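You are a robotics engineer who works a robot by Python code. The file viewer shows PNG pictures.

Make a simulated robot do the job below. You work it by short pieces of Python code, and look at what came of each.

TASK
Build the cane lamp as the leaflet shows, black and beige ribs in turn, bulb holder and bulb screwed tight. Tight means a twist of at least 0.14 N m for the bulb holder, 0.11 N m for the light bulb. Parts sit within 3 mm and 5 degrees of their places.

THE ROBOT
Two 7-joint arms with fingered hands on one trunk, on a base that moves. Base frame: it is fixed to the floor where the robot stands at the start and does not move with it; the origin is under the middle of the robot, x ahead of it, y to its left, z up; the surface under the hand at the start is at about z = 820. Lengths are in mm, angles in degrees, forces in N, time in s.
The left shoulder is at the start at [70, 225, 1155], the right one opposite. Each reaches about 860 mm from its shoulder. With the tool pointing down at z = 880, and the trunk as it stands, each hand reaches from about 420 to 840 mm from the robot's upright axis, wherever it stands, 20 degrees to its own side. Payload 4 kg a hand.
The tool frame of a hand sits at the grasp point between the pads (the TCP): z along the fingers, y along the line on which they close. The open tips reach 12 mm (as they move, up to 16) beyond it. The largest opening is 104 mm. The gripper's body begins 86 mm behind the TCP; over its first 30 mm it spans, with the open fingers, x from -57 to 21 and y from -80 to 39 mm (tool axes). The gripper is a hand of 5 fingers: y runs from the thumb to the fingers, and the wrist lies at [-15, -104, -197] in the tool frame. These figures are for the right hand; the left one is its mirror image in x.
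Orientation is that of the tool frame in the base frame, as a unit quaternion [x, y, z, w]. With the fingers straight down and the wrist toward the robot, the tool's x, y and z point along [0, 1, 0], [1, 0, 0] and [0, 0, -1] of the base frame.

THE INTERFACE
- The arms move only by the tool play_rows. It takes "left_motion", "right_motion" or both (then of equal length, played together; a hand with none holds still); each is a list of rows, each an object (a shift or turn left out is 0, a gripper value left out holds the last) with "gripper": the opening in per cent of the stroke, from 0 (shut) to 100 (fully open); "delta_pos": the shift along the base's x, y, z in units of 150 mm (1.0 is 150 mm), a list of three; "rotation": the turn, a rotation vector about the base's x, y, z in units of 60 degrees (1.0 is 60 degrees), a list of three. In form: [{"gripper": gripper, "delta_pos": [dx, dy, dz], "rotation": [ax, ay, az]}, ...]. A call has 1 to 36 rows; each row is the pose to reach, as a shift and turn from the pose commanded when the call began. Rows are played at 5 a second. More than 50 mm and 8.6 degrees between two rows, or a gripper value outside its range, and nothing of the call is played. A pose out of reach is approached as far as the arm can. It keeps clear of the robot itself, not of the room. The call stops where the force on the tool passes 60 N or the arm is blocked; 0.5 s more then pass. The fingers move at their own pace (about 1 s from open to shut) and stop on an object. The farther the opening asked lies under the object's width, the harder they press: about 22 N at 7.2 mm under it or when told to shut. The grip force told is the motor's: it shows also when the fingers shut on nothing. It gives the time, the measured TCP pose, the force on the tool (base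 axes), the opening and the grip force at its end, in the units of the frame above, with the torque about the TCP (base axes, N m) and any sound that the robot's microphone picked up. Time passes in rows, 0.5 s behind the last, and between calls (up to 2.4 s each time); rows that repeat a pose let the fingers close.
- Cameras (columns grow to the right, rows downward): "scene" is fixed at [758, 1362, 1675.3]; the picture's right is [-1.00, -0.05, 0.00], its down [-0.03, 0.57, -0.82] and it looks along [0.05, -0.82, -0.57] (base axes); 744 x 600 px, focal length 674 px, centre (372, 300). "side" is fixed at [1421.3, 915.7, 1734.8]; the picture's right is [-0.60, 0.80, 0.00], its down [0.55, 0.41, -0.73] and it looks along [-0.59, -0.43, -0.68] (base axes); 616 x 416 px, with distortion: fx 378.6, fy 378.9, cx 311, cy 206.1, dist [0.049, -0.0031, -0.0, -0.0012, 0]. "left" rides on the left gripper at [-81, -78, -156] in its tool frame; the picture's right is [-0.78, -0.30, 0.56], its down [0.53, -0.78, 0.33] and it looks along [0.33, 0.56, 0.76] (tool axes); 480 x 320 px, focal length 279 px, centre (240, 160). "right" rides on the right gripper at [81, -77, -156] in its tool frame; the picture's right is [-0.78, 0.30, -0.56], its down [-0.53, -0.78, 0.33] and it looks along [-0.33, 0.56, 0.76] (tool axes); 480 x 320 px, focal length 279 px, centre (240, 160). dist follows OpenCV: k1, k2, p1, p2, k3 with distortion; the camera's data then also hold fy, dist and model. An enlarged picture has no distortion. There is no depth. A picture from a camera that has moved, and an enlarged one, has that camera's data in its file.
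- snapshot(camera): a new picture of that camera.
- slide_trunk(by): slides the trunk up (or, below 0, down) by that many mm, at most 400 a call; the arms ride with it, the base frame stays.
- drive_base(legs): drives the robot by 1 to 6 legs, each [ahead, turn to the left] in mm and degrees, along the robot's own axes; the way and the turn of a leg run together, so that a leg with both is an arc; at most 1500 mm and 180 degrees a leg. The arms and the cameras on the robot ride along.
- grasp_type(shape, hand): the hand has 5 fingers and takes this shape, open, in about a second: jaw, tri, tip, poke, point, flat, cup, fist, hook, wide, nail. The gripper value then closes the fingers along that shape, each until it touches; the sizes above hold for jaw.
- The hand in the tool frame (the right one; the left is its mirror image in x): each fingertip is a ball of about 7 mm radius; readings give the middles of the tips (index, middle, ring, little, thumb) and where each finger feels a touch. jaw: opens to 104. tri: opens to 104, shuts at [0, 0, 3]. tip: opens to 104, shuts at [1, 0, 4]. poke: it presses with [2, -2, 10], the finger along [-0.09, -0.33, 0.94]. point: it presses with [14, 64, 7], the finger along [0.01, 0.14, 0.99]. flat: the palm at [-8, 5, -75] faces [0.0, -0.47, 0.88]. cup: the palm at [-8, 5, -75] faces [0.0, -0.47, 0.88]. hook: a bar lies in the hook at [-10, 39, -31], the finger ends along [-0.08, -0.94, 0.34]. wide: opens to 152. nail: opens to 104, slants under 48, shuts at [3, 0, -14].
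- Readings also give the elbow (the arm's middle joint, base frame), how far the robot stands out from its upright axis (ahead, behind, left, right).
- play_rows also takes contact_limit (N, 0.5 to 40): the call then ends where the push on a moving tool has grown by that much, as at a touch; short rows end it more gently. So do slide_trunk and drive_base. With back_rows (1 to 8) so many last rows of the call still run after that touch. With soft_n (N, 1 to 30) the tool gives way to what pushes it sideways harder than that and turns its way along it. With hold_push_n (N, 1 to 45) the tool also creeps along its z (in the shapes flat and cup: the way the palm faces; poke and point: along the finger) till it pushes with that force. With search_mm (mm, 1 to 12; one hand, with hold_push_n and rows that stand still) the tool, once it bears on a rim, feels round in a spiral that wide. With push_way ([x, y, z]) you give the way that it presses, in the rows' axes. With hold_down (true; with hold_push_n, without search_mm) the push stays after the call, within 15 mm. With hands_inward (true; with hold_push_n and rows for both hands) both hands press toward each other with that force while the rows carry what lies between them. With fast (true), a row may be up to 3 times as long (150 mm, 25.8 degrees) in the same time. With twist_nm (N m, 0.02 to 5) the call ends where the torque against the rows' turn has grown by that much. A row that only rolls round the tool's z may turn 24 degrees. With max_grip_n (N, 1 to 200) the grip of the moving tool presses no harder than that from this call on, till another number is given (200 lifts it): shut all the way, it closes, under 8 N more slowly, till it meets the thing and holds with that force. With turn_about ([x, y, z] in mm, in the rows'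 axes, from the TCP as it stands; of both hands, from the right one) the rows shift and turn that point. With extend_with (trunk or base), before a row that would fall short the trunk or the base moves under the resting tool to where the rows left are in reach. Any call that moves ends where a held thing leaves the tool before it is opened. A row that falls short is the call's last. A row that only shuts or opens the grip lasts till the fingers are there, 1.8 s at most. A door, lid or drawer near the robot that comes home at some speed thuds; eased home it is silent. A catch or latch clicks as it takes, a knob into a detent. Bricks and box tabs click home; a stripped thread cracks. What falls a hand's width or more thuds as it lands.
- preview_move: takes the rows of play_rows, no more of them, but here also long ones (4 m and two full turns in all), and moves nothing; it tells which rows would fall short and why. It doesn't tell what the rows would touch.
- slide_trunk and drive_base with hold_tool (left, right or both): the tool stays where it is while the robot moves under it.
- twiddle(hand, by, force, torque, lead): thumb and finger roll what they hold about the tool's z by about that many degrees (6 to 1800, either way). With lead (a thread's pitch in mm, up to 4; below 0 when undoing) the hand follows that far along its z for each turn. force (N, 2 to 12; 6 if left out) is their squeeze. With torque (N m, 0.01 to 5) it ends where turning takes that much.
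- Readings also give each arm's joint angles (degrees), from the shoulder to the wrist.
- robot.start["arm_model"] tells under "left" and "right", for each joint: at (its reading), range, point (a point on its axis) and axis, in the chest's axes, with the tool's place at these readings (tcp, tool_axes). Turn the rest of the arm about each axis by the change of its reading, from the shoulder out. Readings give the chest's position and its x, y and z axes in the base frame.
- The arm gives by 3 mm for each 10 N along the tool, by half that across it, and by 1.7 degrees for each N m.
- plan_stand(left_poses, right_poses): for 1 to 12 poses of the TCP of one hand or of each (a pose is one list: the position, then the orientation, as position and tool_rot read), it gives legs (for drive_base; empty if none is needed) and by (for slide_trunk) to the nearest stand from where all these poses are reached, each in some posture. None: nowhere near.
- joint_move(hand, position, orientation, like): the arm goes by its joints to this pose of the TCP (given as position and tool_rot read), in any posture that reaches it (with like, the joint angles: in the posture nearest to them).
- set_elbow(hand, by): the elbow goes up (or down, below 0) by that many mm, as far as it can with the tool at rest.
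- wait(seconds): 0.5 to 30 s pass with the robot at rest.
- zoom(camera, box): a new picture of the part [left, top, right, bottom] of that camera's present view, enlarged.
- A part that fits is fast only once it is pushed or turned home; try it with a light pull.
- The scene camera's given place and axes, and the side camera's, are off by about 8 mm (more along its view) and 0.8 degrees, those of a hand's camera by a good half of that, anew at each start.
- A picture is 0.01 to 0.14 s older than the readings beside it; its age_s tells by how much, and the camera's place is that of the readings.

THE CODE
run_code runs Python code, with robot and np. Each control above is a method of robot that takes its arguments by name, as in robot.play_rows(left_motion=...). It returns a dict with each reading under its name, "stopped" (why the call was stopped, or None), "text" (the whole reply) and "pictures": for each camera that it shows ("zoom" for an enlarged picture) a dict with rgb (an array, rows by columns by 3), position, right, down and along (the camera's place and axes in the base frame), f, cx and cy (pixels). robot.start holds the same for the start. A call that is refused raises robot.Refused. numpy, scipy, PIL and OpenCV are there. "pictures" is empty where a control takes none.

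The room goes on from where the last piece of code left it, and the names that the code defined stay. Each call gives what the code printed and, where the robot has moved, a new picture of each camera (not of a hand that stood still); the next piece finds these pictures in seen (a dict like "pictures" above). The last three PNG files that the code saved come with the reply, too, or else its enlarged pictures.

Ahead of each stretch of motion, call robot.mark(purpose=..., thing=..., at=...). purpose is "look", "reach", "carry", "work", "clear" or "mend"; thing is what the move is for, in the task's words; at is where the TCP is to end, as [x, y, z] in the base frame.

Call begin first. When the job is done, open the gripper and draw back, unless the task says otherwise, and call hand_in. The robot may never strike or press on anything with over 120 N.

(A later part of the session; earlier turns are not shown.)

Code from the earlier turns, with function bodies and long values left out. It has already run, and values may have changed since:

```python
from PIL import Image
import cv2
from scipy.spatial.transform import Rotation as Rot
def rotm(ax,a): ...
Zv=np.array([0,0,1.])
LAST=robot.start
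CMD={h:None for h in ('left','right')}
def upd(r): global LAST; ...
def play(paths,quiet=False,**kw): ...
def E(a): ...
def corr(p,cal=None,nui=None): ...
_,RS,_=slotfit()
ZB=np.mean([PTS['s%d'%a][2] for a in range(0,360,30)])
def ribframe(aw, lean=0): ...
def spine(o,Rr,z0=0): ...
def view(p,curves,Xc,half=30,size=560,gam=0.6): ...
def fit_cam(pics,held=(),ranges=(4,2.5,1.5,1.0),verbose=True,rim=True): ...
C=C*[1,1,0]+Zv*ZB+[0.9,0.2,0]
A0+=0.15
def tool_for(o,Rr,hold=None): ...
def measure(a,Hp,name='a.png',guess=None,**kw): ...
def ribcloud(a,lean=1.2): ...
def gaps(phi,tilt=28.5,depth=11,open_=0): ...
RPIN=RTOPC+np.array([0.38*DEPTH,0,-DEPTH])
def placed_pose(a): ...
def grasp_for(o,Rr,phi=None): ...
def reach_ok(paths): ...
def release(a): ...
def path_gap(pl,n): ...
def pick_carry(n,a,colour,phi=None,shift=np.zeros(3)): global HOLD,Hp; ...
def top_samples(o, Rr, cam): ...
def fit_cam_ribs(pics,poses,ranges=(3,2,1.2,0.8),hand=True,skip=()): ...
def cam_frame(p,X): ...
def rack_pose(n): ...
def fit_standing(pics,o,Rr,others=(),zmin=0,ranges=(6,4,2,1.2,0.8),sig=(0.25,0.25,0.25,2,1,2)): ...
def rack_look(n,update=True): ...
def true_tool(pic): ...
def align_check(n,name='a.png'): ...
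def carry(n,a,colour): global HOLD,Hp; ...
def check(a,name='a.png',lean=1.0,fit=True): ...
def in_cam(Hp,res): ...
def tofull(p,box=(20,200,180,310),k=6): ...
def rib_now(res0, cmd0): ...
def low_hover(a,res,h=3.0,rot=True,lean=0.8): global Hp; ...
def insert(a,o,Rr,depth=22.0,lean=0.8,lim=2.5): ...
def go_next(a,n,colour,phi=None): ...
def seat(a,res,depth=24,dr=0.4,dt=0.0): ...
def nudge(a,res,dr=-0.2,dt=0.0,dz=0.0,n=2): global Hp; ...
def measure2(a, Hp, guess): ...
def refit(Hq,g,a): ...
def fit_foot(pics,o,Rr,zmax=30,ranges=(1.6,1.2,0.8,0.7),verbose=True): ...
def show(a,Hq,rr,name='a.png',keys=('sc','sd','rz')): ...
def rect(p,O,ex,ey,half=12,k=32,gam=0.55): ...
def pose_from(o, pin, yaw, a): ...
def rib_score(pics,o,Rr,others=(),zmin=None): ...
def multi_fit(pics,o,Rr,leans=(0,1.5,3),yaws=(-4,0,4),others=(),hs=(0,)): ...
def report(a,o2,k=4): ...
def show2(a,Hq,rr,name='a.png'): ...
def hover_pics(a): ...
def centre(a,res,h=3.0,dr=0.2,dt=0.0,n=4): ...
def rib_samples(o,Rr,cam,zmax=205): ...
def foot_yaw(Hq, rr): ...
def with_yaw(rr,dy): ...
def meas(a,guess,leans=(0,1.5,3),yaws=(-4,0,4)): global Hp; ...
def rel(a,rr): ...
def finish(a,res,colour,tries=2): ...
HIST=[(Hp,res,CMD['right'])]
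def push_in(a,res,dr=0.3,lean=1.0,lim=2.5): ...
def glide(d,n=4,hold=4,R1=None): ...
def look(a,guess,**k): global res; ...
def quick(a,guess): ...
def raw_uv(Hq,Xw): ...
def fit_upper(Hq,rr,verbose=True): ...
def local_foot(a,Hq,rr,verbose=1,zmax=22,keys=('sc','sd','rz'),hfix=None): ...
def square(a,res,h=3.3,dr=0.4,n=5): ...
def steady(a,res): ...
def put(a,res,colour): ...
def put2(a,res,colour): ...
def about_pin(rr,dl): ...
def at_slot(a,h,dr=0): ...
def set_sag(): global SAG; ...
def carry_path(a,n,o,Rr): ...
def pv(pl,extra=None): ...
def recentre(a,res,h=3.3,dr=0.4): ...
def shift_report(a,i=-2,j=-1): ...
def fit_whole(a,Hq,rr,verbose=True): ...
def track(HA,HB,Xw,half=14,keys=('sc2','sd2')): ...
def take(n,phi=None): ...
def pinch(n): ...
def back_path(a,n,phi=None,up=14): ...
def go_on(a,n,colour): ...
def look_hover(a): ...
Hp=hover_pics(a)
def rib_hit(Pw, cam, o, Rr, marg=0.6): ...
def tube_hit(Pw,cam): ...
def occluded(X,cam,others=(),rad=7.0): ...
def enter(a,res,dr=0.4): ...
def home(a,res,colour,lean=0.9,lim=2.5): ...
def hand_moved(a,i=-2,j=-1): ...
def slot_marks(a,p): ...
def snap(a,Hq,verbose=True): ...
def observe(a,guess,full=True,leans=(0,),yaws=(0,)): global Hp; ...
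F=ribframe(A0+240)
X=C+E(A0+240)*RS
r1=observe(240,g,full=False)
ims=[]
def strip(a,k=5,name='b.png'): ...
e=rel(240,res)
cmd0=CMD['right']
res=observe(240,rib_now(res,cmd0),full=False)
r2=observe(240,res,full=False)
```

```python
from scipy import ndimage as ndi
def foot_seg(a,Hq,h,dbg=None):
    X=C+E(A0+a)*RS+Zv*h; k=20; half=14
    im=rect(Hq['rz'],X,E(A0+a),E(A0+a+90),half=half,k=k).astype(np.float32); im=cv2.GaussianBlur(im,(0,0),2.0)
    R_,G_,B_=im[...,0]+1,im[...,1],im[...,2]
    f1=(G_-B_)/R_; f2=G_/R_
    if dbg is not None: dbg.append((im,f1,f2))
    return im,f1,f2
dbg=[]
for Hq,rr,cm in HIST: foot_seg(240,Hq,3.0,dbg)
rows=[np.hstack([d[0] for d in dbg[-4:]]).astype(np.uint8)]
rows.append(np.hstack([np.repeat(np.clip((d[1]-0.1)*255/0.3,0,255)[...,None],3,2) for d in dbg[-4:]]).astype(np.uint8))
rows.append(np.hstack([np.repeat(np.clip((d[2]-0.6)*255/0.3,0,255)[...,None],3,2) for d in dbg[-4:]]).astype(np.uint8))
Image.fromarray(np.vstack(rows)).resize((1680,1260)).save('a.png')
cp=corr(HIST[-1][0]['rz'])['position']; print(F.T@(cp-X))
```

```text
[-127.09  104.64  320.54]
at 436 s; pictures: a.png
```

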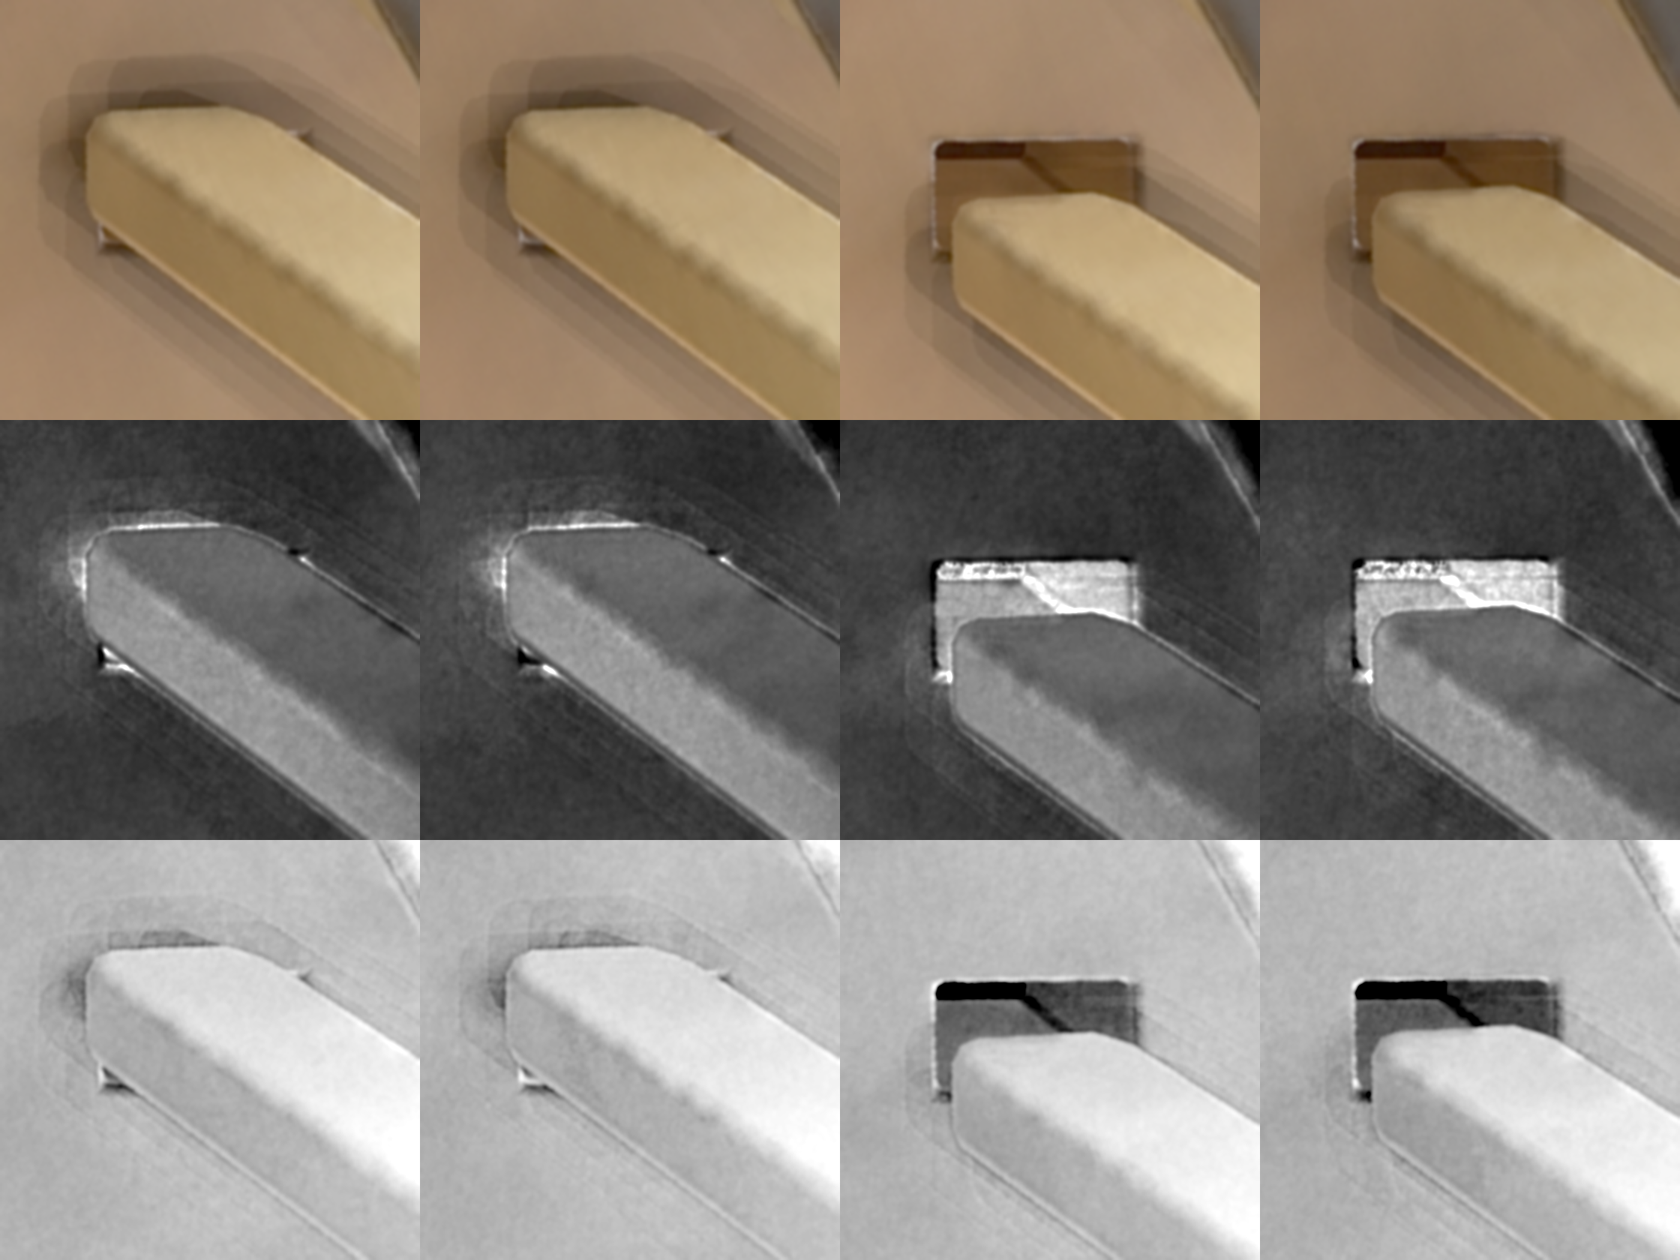

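```python
def foot_seg(a,Hq,h,dbg=None):
    X=C+E(A0+a)*RS+Zv*h; k=20; half=14
    im=rect(Hq['rz'],X,E(A0+a),E(A0+a+90),half=half,k=k).astype(np.float32); im=cv2.GaussianBlur(im,(0,0),1.5)
    R_,G_,B_=im[...,0],im[...,1],im[...,2]
    hue=(G_-B_)/np.maximum(R_-B_,1); sat=(R_-B_)/(R_+1)
    m=(hue>0.60)&(sat>0.22)&(R_>95)
    m=ndi.binary_opening(m,np.ones((9,9))); lab,n=ndi.label(m)
    if n==0: return None
    sz=ndi.sum(m,lab,range(1,n+1)); m=ndi.binary_fill_holes(lab==1+np.argmax(sz))
    ys,xs=np.nonzero(m); r=(xs+0.5-half*k)/k; t=(half*k-ys-0.5)/k
    r0=np.percentile(r,0.3); sel=(r>r0+2.5)&(r<r0+7.5)
    cols=np.unique(xs[sel]); top=np.array([(half*k-ys[xs==c].min())/k for c in cols]); rc=(cols+0.5-half*k)/k
    pf=np.polyfit(rc,top,1); t1=np.polyval(pf,r0+5.6)
    rows=np.unique(ys[(t<t1-2)&(t>t1-4.5)&(r<r0+1.5)]); r1=np.median([(xs[ys==y].min()-half*k)/k for y in rows]) if len(rows) else r0
    if dbg is not None:
        o=im.astype(np.uint8).copy(); cs,_=cv2.findContours(m.astype(np.uint8),cv2.RETR_EXTERNAL,cv2.CHAIN_APPROX_NONE); cv2.drawContours(o,cs,-1,(0,0,255),1); dbg.append(o)
    return r1,t1,np.degrees(np.arctan(pf[0]))
dbg=[]
for (Hq,rr,cm),h in zip(HIST,(2.9,2.9,2.0,2.0,3.4,3.4)): print(rel(240,rr),np.round(foot_seg(240,Hq,h,dbg),2))
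Image.fromarray(np.hstack(dbg)).resize((1920,320)).save('a.png')
```

```text
[0.89 0.57 2.92] [3.4  1.92 3.26]
[-1.83  2.37  2.18] [-2.15  8.1   1.71]
[-2.22  2.97  1.62] [-5.45  6.32  0.84]
[-2.43  3.01  2.23] [-5.5   6.37  4.16]
[-2.61  1.53  3.47] [-2.88  0.68  1.54]
[-5.6   1.24  3.43] [-3.2   1.3   6.39]
at 436 s; pictures: a.png
```

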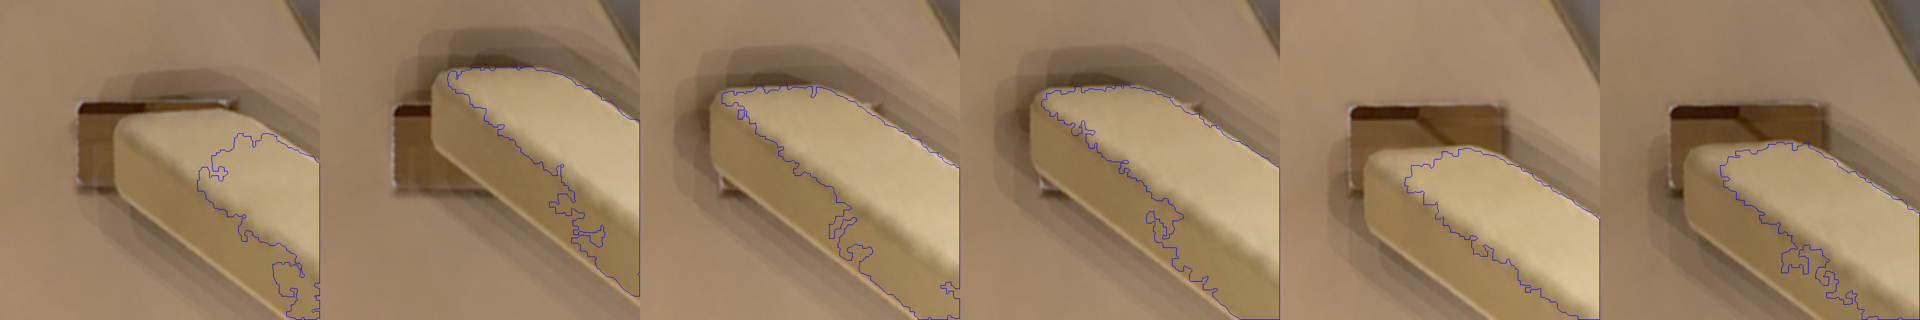

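```python
ims=[]
for (Hq,rr,cm),h in zip(HIST,(2.9,2.9,2.0,2.0,3.4,3.4)):
    im=rect(Hq['rz'],X+Zv*h,E(A0+240),E(A0+330),half=14,k=20).astype(np.float32); im=cv2.GaussianBlur(im,(0,0),2)
    hue=(im[...,1]-im[...,2])/np.maximum(im[...,0]-im[...,2],1); ims.append(cv2.applyColorMap(np.clip((hue-0.35)*255/0.35,0,255).astype(np.uint8),cv2.COLORMAP_JET)[...,::-1])
    print(np.round([hue[60:100,60:200].mean(),hue[400:420,330:370].mean(),hue[330:350,450:470].mean()],3))
Image.fromarray(np.vstack([np.hstack(ims[:3]),np.hstack(ims[3:])])).save('a.png')
```

```text
[0.49 0.58 0.63]
[0.48 0.51 0.62]
[0.49 0.6  0.64]
[0.49 0.6  0.65]
[0.49 0.62 0.64]
[0.49 0.62 0.63]
at 436 s; pictures: a.png
```

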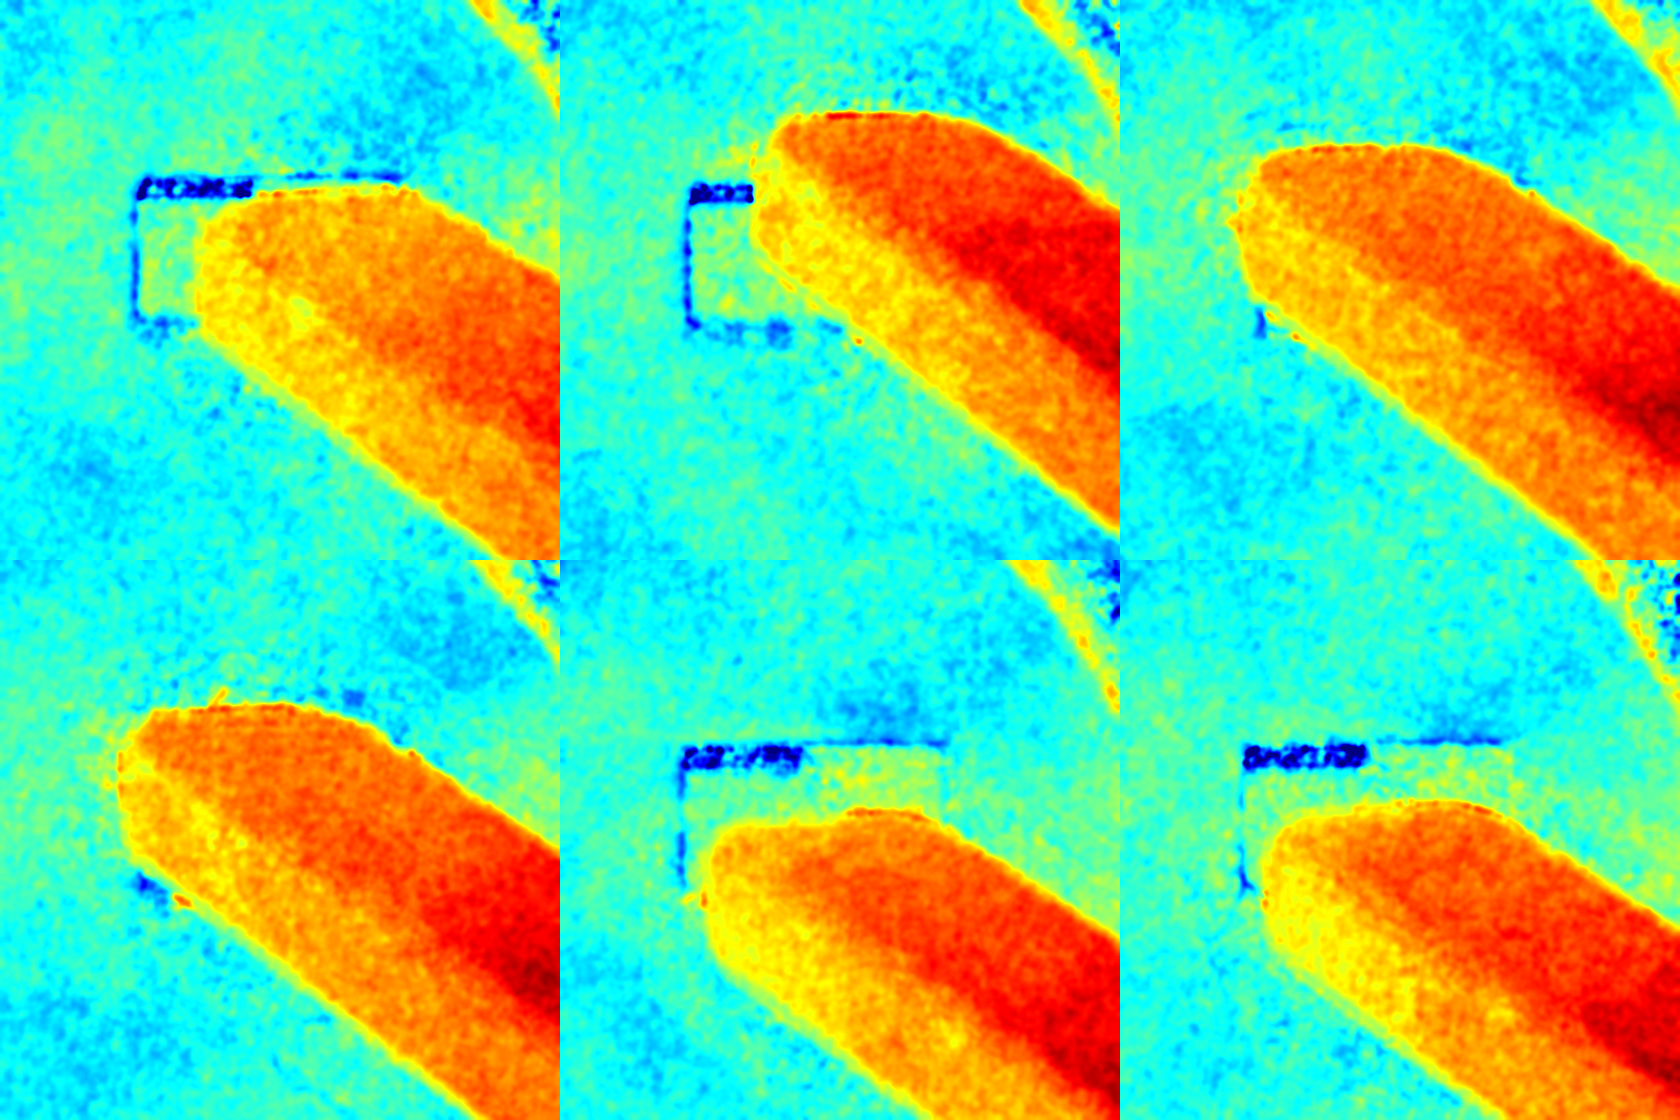

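```python
def foot_seg(a,Hq,h,dbg=None,thr=None):
    X=C+E(A0+a)*RS+Zv*h; k=20; half=14; n0=half*k
    im0=rect(Hq['rz'],X,E(A0+a),E(A0+a+90),half=half,k=k).astype(np.float32); im=cv2.GaussianBlur(im0,(0,0),3)
    R_,G_,B_=im[...,0],im[...,1],im[...,2]
    hue=(G_-B_)/np.maximum(R_-B_,1); sat=(R_-B_)/(R_+1)
    if thr is None: thr=np.median(hue[(sat>0.2)&(np.add.outer(np.arange(2*n0),np.arange(2*n0))<n0*1.3)])+0.058
    m=(hue>thr)&(sat>0.18)&(R_>80)
    m=ndi.binary_opening(ndi.binary_fill_holes(m),np.ones((21,21))); lab,n=ndi.label(m)
    if n==0: return None
    sz=ndi.sum(m,lab,range(1,n+1)); m=ndi.binary_fill_holes(lab==1+np.argmax(sz))
    ys,xs=np.nonzero(m); x0=int(np.percentile(xs,0.4)); y0=int(np.percentile(ys[(xs>x0+50)&(xs<x0+150)],0.6))
    g=cv2.GaussianBlur(im0[...,1],(0,0),1.5); gx=np.gradient(g,axis=1); gy=np.gradient(g,axis=0)
    def pk(pr,lo):
        i=int(np.argmax(pr[1:-1]))+1; l,c,r=pr[i-1:i+2]; return lo+i+(l-r)/(2*(l-2*c+r)+1e-9),c
    ya,yb=y0+42,y0+95; xe,sx=pk(np.maximum(gx[ya:yb,x0-16:x0+17],0).mean(0),x0-16)
    xe=float(xe); e=[]
    for u in (55,80,105,130,155):
        y,s=pk(gy[y0-18:y0+26,int(xe)+u-12:int(xe)+u+13].mean(1),y0-18); e.append((xe+u,y,s))
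    e=np.array(e); pf=np.polyfit(e[:,0],e[:,1],1); ye=np.polyval(pf,xe+112)
    if dbg is not None:
        o=im0.astype(np.uint8).copy(); cs,_=cv2.findContours(m.astype(np.uint8),cv2.RETR_EXTERNAL,cv2.CHAIN_APPROX_NONE); cv2.drawContours(o,cs,-1,(0,0,255),1)
        cv2.line(o,(int(xe),ya),(int(xe),yb),(255,0,0),1)
        for x,y,s in e: cv2.circle(o,(int(x),int(y)),2,(255,0,0),-1)
        dbg.append(o)
    return (xe+0.5-n0)/k,(n0-ye-0.5)/k,-np.degrees(np.arctan(pf[0])),sx,e[:,2].min()
dbg=[]
for (Hq,rr,cm),h in zip(HIST,(2.9,2.9,2.0,2.0,3.4,3.4)): print(rel(240,rr),np.round(foot_seg(240,Hq,h,dbg),2))
Image.fromarray(np.vstack([np.hstack(dbg[:3]),np.hstack(dbg[3:])])).save('a.png')
```

```text
[0.89 0.57 2.92] [-4.05  4.27  3.45  7.59 11.99]
[-1.83  2.37  2.18] [-4.26  8.07  0.66 12.14 11.64]
[-2.22  2.97  1.62] [-7.87  6.44  2.15  9.17 11.77]
[-2.43  3.01  2.23] [-7.87  6.44  2.21  9.82 12.2 ]
[-2.61  1.53  3.47] [-6.67  1.09  3.23  9.35  7.57]
[-5.6   1.24  3.43] [-6.68  1.53  3.1   8.02  7.03]
at 436 s; pictures: a.png
```

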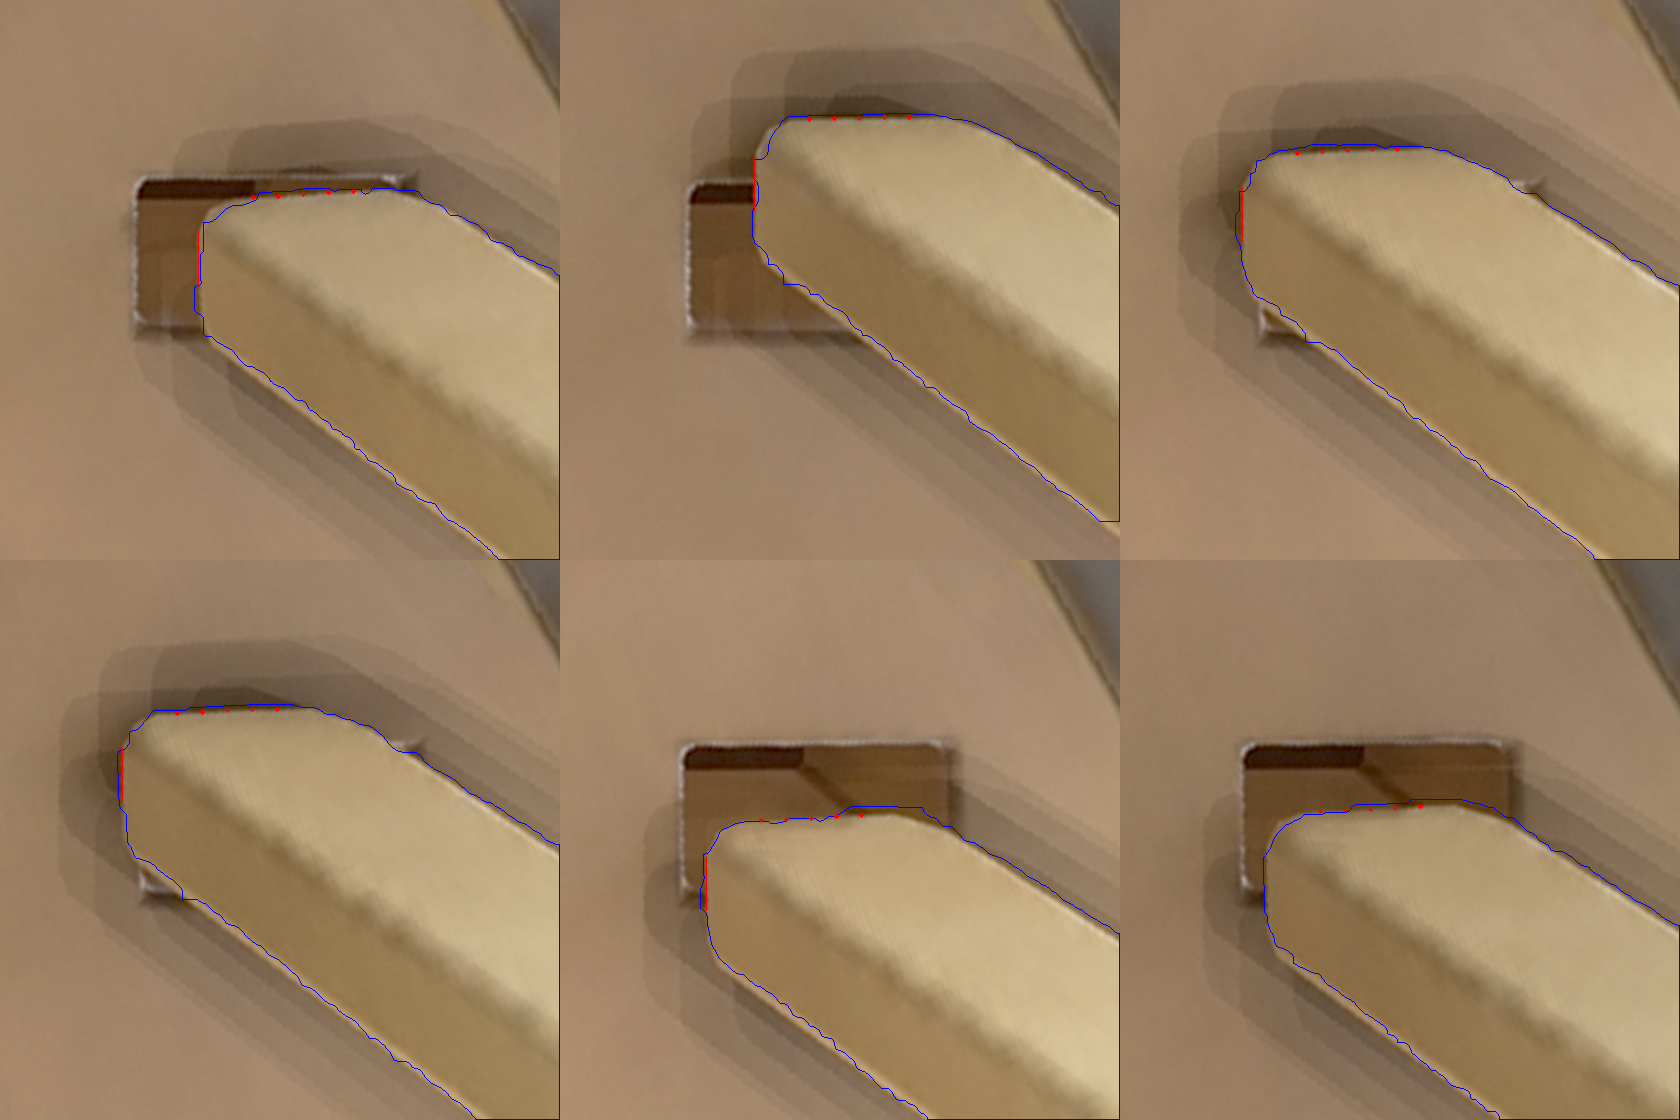

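```python
def swing_to(a,rr,r,t):
    # turn the rib about its pinch till the foot has these radial and tangential places
    pin=rr[0]+rr[1]@RPIN; F=ribframe(A0+a); X=C+E(A0+a)*RS; v0=rr[0]-pin; L=np.linalg.norm(v0)
    q=(X+F@np.array([r,t,0]))-pin; q[2]=0; q[2]=-np.sqrt(L*L-q@q)
    ax=np.cross(v0,q); s=np.linalg.norm(ax)
    Rd=np.eye(3) if s<1e-9 else rotm(ax/s,np.arcsin(s/L/L))
    return pin+q,Rd@rr[1]
def seg_fit(a,Hq,rr,dbg=None):
    for it in range(2):
        s=foot_seg(a,Hq,rr[0][2]-ZB,dbg if it else None)
        if s is None: return rr,None
        rr=swing_to(a,rr,s[0]+5.45,s[1]-3.45)
    return rr,s
r0=rib_now(HIST[0][1],HIST[0][2]); print(rel(240,r0))
Hq=HIST[-1][0]; rr,s=seg_fit(240,Hq,r0); print(rel(240,rr),s,np.degrees(Rot.from_matrix(F.T@rr[1]).as_rotvec()))
up=fit_upper(Hq,rr); print([(int(s),np.round(rel(240,q),2)) for s,q in up])
r3=local_foot(240,Hq,rr,hfix=rr[0][2]); print(foot_yaw(Hq,r3))
show2(240,Hq,rr)
```

```text
[ 3.72 -2.42  4.39]
[-1.45 -1.74  3.98] (-6.897016143798828, np.float64(1.7133354919433614), np.float64(3.0658498614613685), np.float32(7.844511), np.float64(7.063049793243408)) [0.22 6.09 0.02]
[(118, array([-0.04, -1.17,  2.44])), (117, array([-0.11, -1.19,  2.54])), (117, array([-0.04, -1.2 ,  2.49]))]
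LOCAL 59 [-1.25 -2.01  3.31] ['scene n13 0.17', 'right n26 -0.04'] | others [-2.01, -2.01, -2.03]
foot edges (shift,yaw,weight): [(0.12, 1.1, 25.0), (-0.09, 1.2, 25.0)]
[(np.float64(0.12), np.float64(1.1), np.float64(25.0)), (np.float64(-0.09), np.float64(1.2), np.float64(25.0))]
at 436 s; pictures: a.png
```

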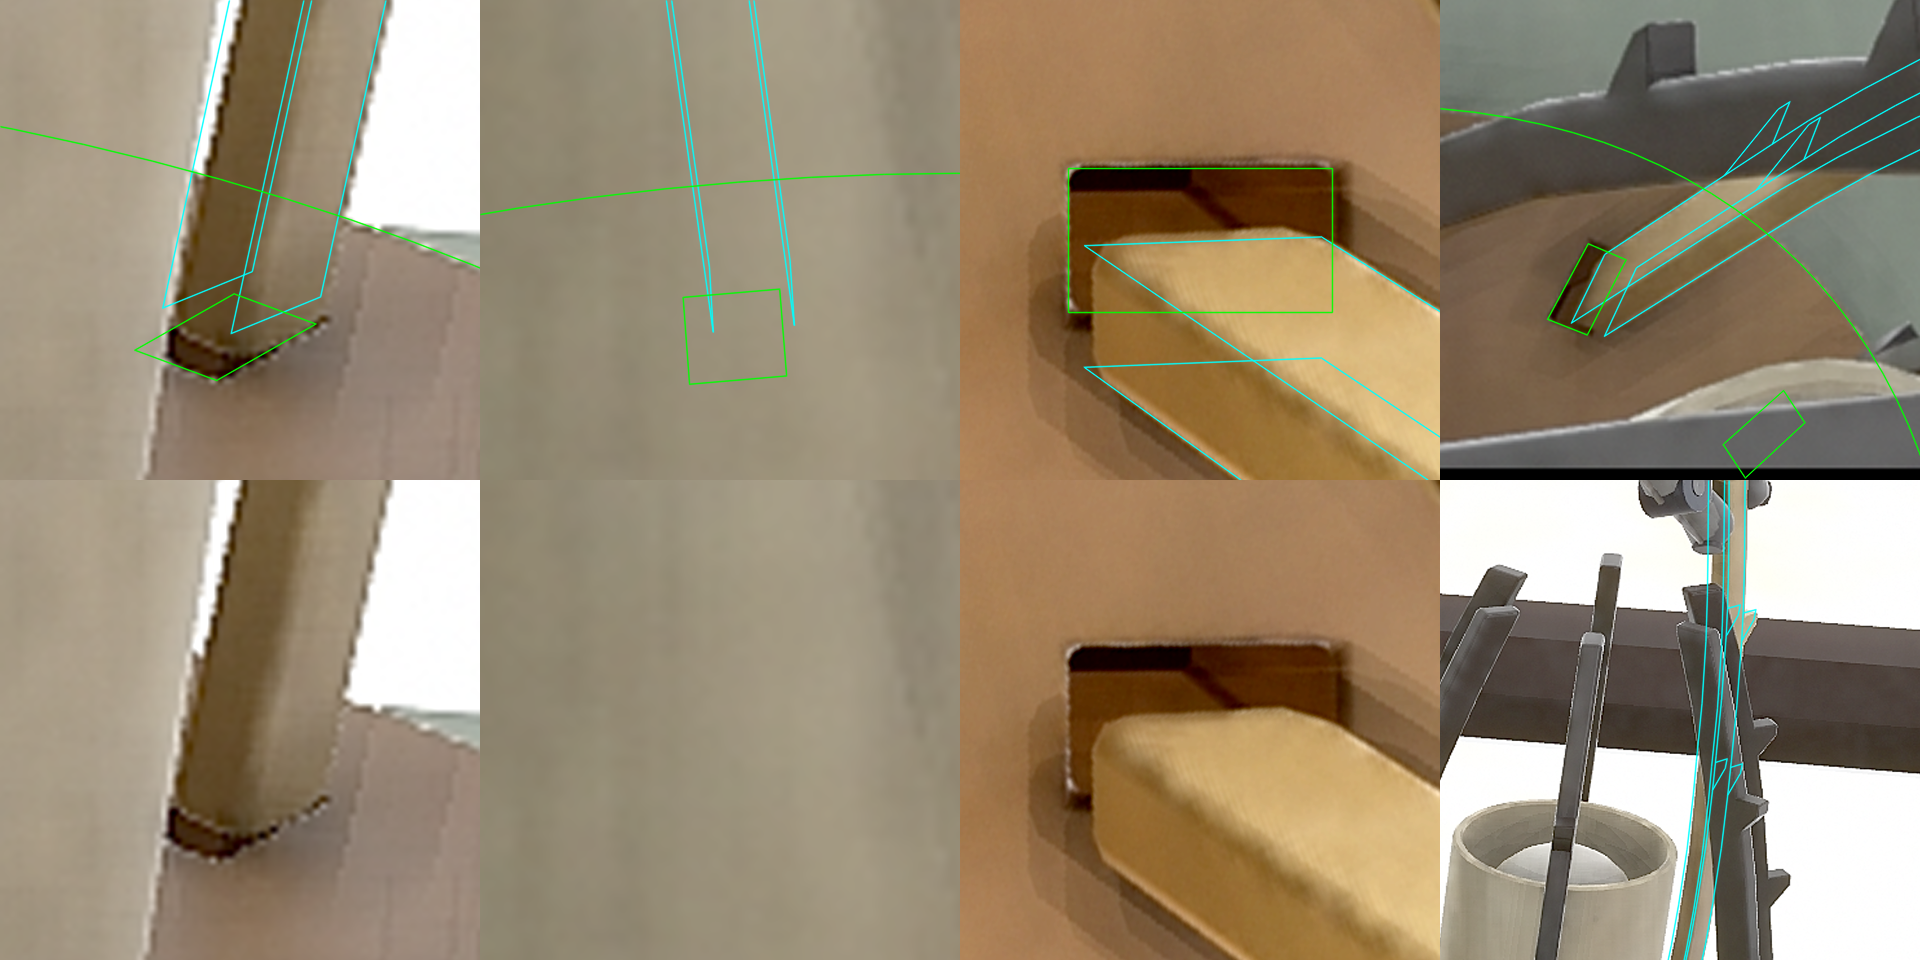

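```python
def obs(a,guess,name='a.png'):
    global Hp
    Hp=hover_pics(a); fit_cam([Hp['rw'],Hp['rz']],[spine(*guess,6)],verbose=False); snap(a,Hp)
    rr,s=seg_fit(a,Hp,guess)
    up=fit_upper(Hp,rr); hu=up[0][1][0][2]+0.3
    if up[0][0]>=80: rr=(rr[0]+Zv*(hu-rr[0][2]),rr[1]); rr,s=seg_fit(a,Hp,rr)
    r3=local_foot(a,Hp,rr,hfix=rr[0][2],verbose=0); fy=foot_yaw(Hp,r3)
    print('seg',np.round(rel(a,rr),2),'edge',np.round(rel(a,r3),2),'upper',int(up[0][0]),'expected h %.2f'%(guess[0][2]-ZB),'s',np.round(s,1) if s else None,'rot',np.round(np.degrees(Rot.from_matrix(ribframe(A0+a).T@rr[1]).as_rotvec()),1))
    if np.linalg.norm((r3[0]-rr[0])[:2])<0.9: rr=(rr[0]+(r3[0]-rr[0])*[0.5,0.5,0],rr[1])
    show2(a,Hp,rr,name); HIST.append((Hp,rr,CMD['right'])); del HIST[:-6]
    return rr
rr=(rr[0]+Zv*(ZB+2.85-rr[0][2]),rr[1]); rr,s=seg_fit(240,HIST[-1][0],rr); ra,s=seg_fit(240,HIST[-2][0],rr); res=((rr[0]+ra[0])/2,rr[1]); e=rel(240,res); print(e)
res=with_yaw(res,1.0)
cmd0=CMD['right']; glide(F@np.array([0.7-e[0],-e[1],3.7-e[2]]),n=7,hold=6)
res=obs(240,rib_now(res,cmd0))
upd(robot.wait(seconds=0.6)); r2=obs(240,res); strip(240,4)
```

```text
[-1.03 -2.31  2.88]
snap [ 0.02 -0.06] [ 53. 113.  25.]
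foot edges (shift,yaw,weight): [(0.12, 0.2, 25.0), (-0.06, -0.4, 25.0)]
seg [ 0.62 -0.18  4.48] edge [ 0.58 -0.27  4.36] upper 120 expected h 3.70 s [-4.8  3.3  2.8  6.6  8.4] rot [-0.  6.  1.]
snap [ 0.02 -0.04] [ 51. 119.  26.]
foot edges (shift,yaw,weight): [(0.13, 0.0, 25.0), (-0.08, -0.6, 25.0)]
seg [0.6  0.05 4.55] edge [ 0.59 -0.05  4.4 ] upper 118 expected h 4.48 s [-4.8  3.5  2.7  6.6  9.9] rot [0. 6. 1.]
at 440 s; pictures: scene, side, a.png, b.png
```

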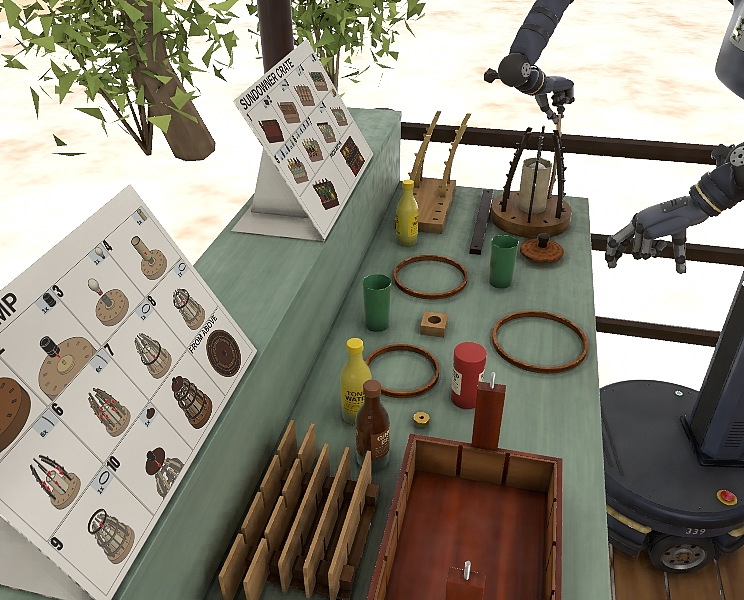

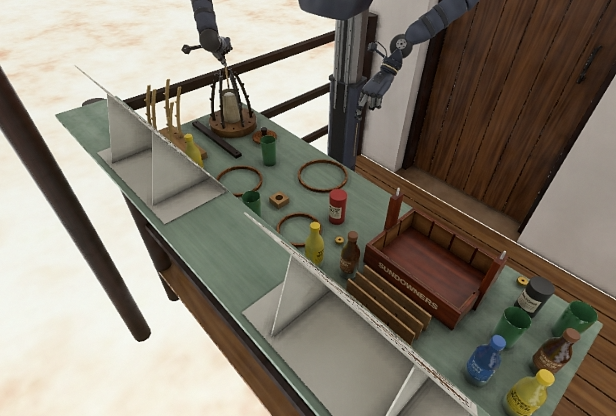

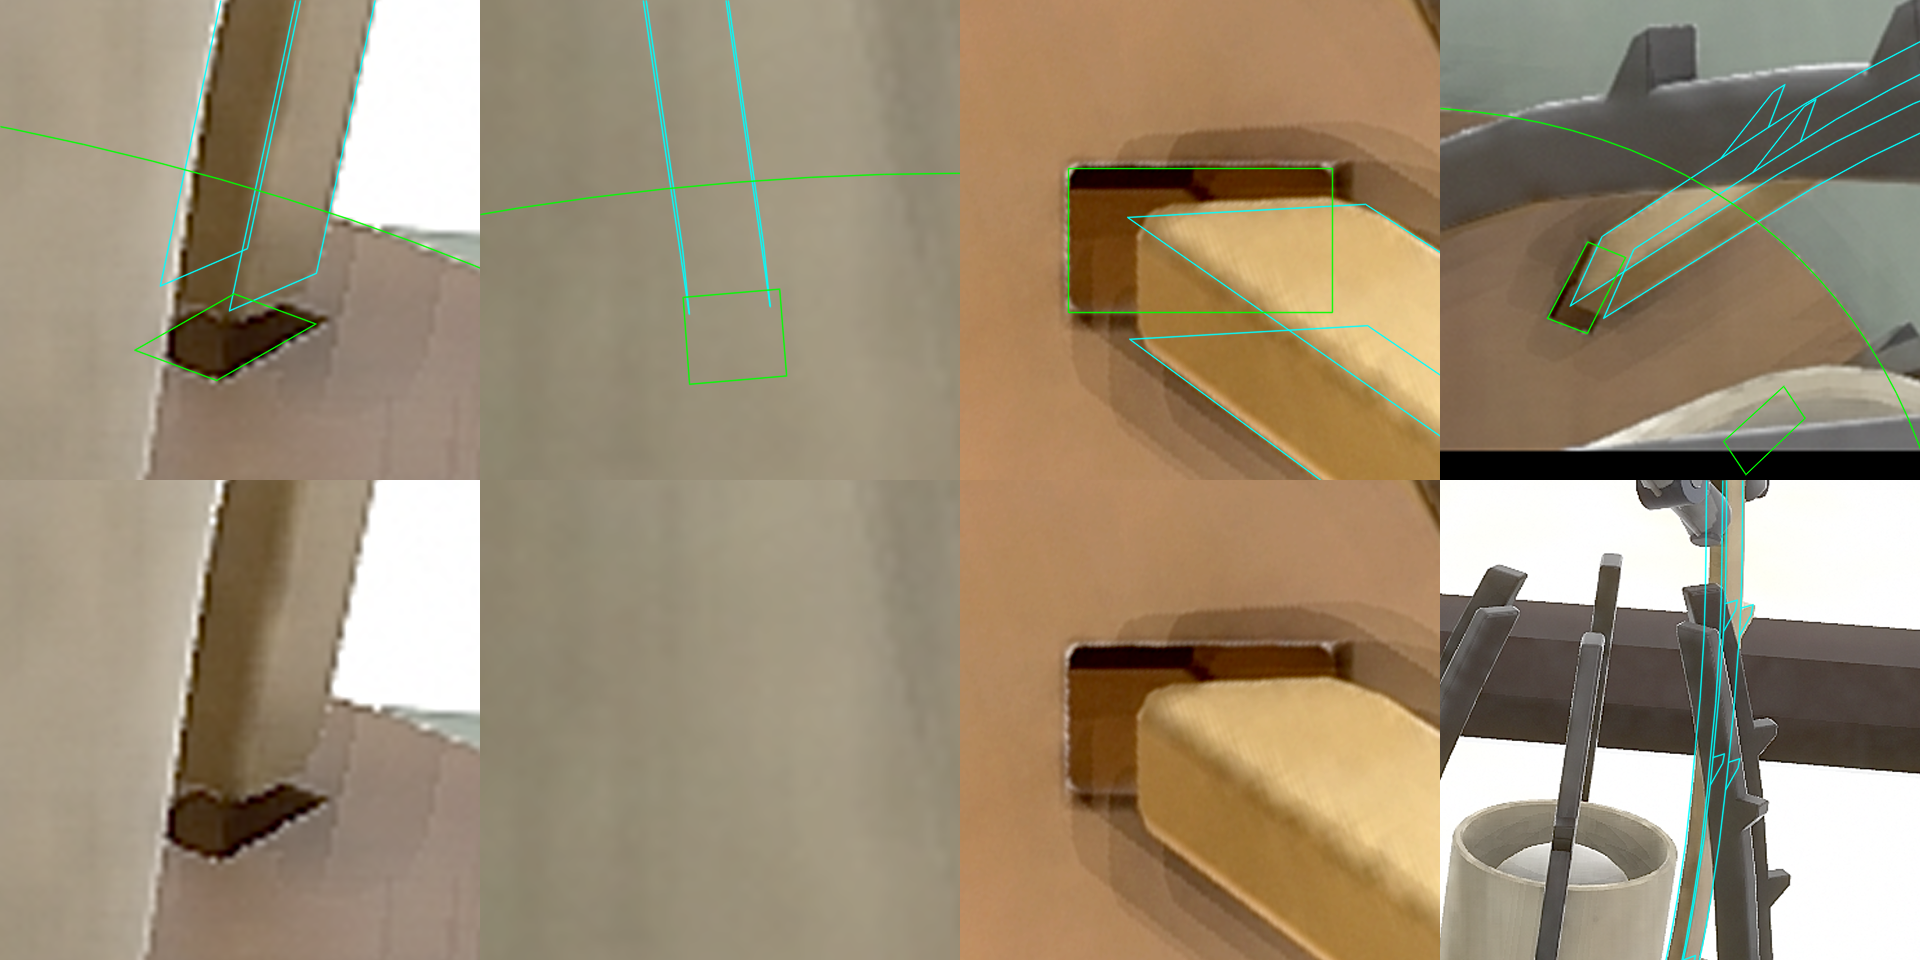

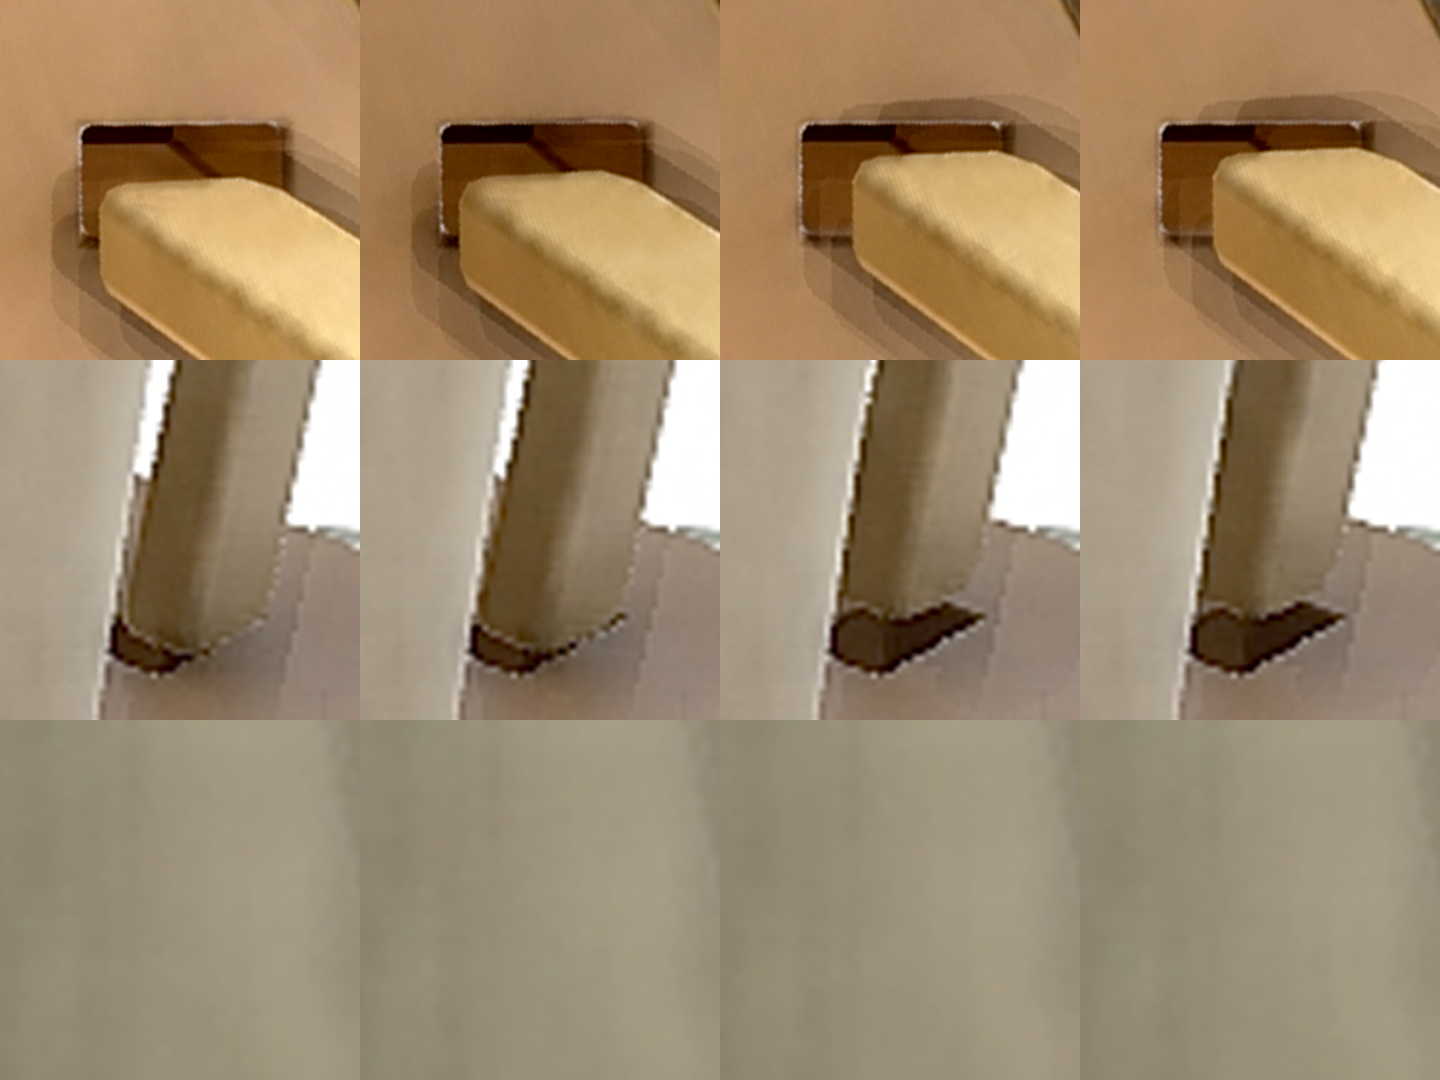

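```python
def enter2(a,res,dr=0.4,hend=0.1):
    cmd0=CMD['right']; p,R=cmd0; e=rel(a,res); d=ribframe(A0+a)@np.array([dr-e[0],-e[1],0]); h0=e[2]
    h1=min(h0,3.0); k=4 if (np.linalg.norm(d)>0.5 or h0-h1>1.2) else 2
    hs=list(np.linspace(h0,h1,k+1)[1:])+list(np.arange(h1-0.4,hend,-0.42))
    robot.mark(purpose='carry',thing='beige rib',at=[float(x) for x in p-Zv*(h0+18.5)])
    r=play({'right':[(p+d*min(1,(i+1)/k)+Zv*(h-h0),R,None) for i,h in enumerate(hs)]},quiet=True); print('F',r['right_wrist_force'])
    return obs(a,rib_now(res,cmd0))
def recentre2(a,res,h=3.2,dr=0.4,n=5,hold=3):
    cmd0=CMD['right']; e=rel(a,res); glide(ribframe(A0+a)@np.array([dr-e[0],-e[1],h-e[2]]),n=n,hold=hold)
    return obs(a,rib_now(res,cmd0))
res=((res[0]+r2[0])/2,r2[1]); res=recentre2(240,res,h=3.2,dr=0.5,n=4,hold=2); strip(240,3)
```

```text
snap [ 0.03 -0.09] [39. 88. 29.]
foot edges (shift,yaw,weight): [(0.12, -0.2, 25.0), (-0.05, 0.1, 25.0)]
seg [1.28 0.71 3.27] edge [1.25 0.63 3.18] upper 116 expected h 3.20 s [-4.2  4.2  2.3  7.6 12.1] rot [0.2 5.8 1. ]
at 441 s; pictures: scene, side, a.png, b.png
```

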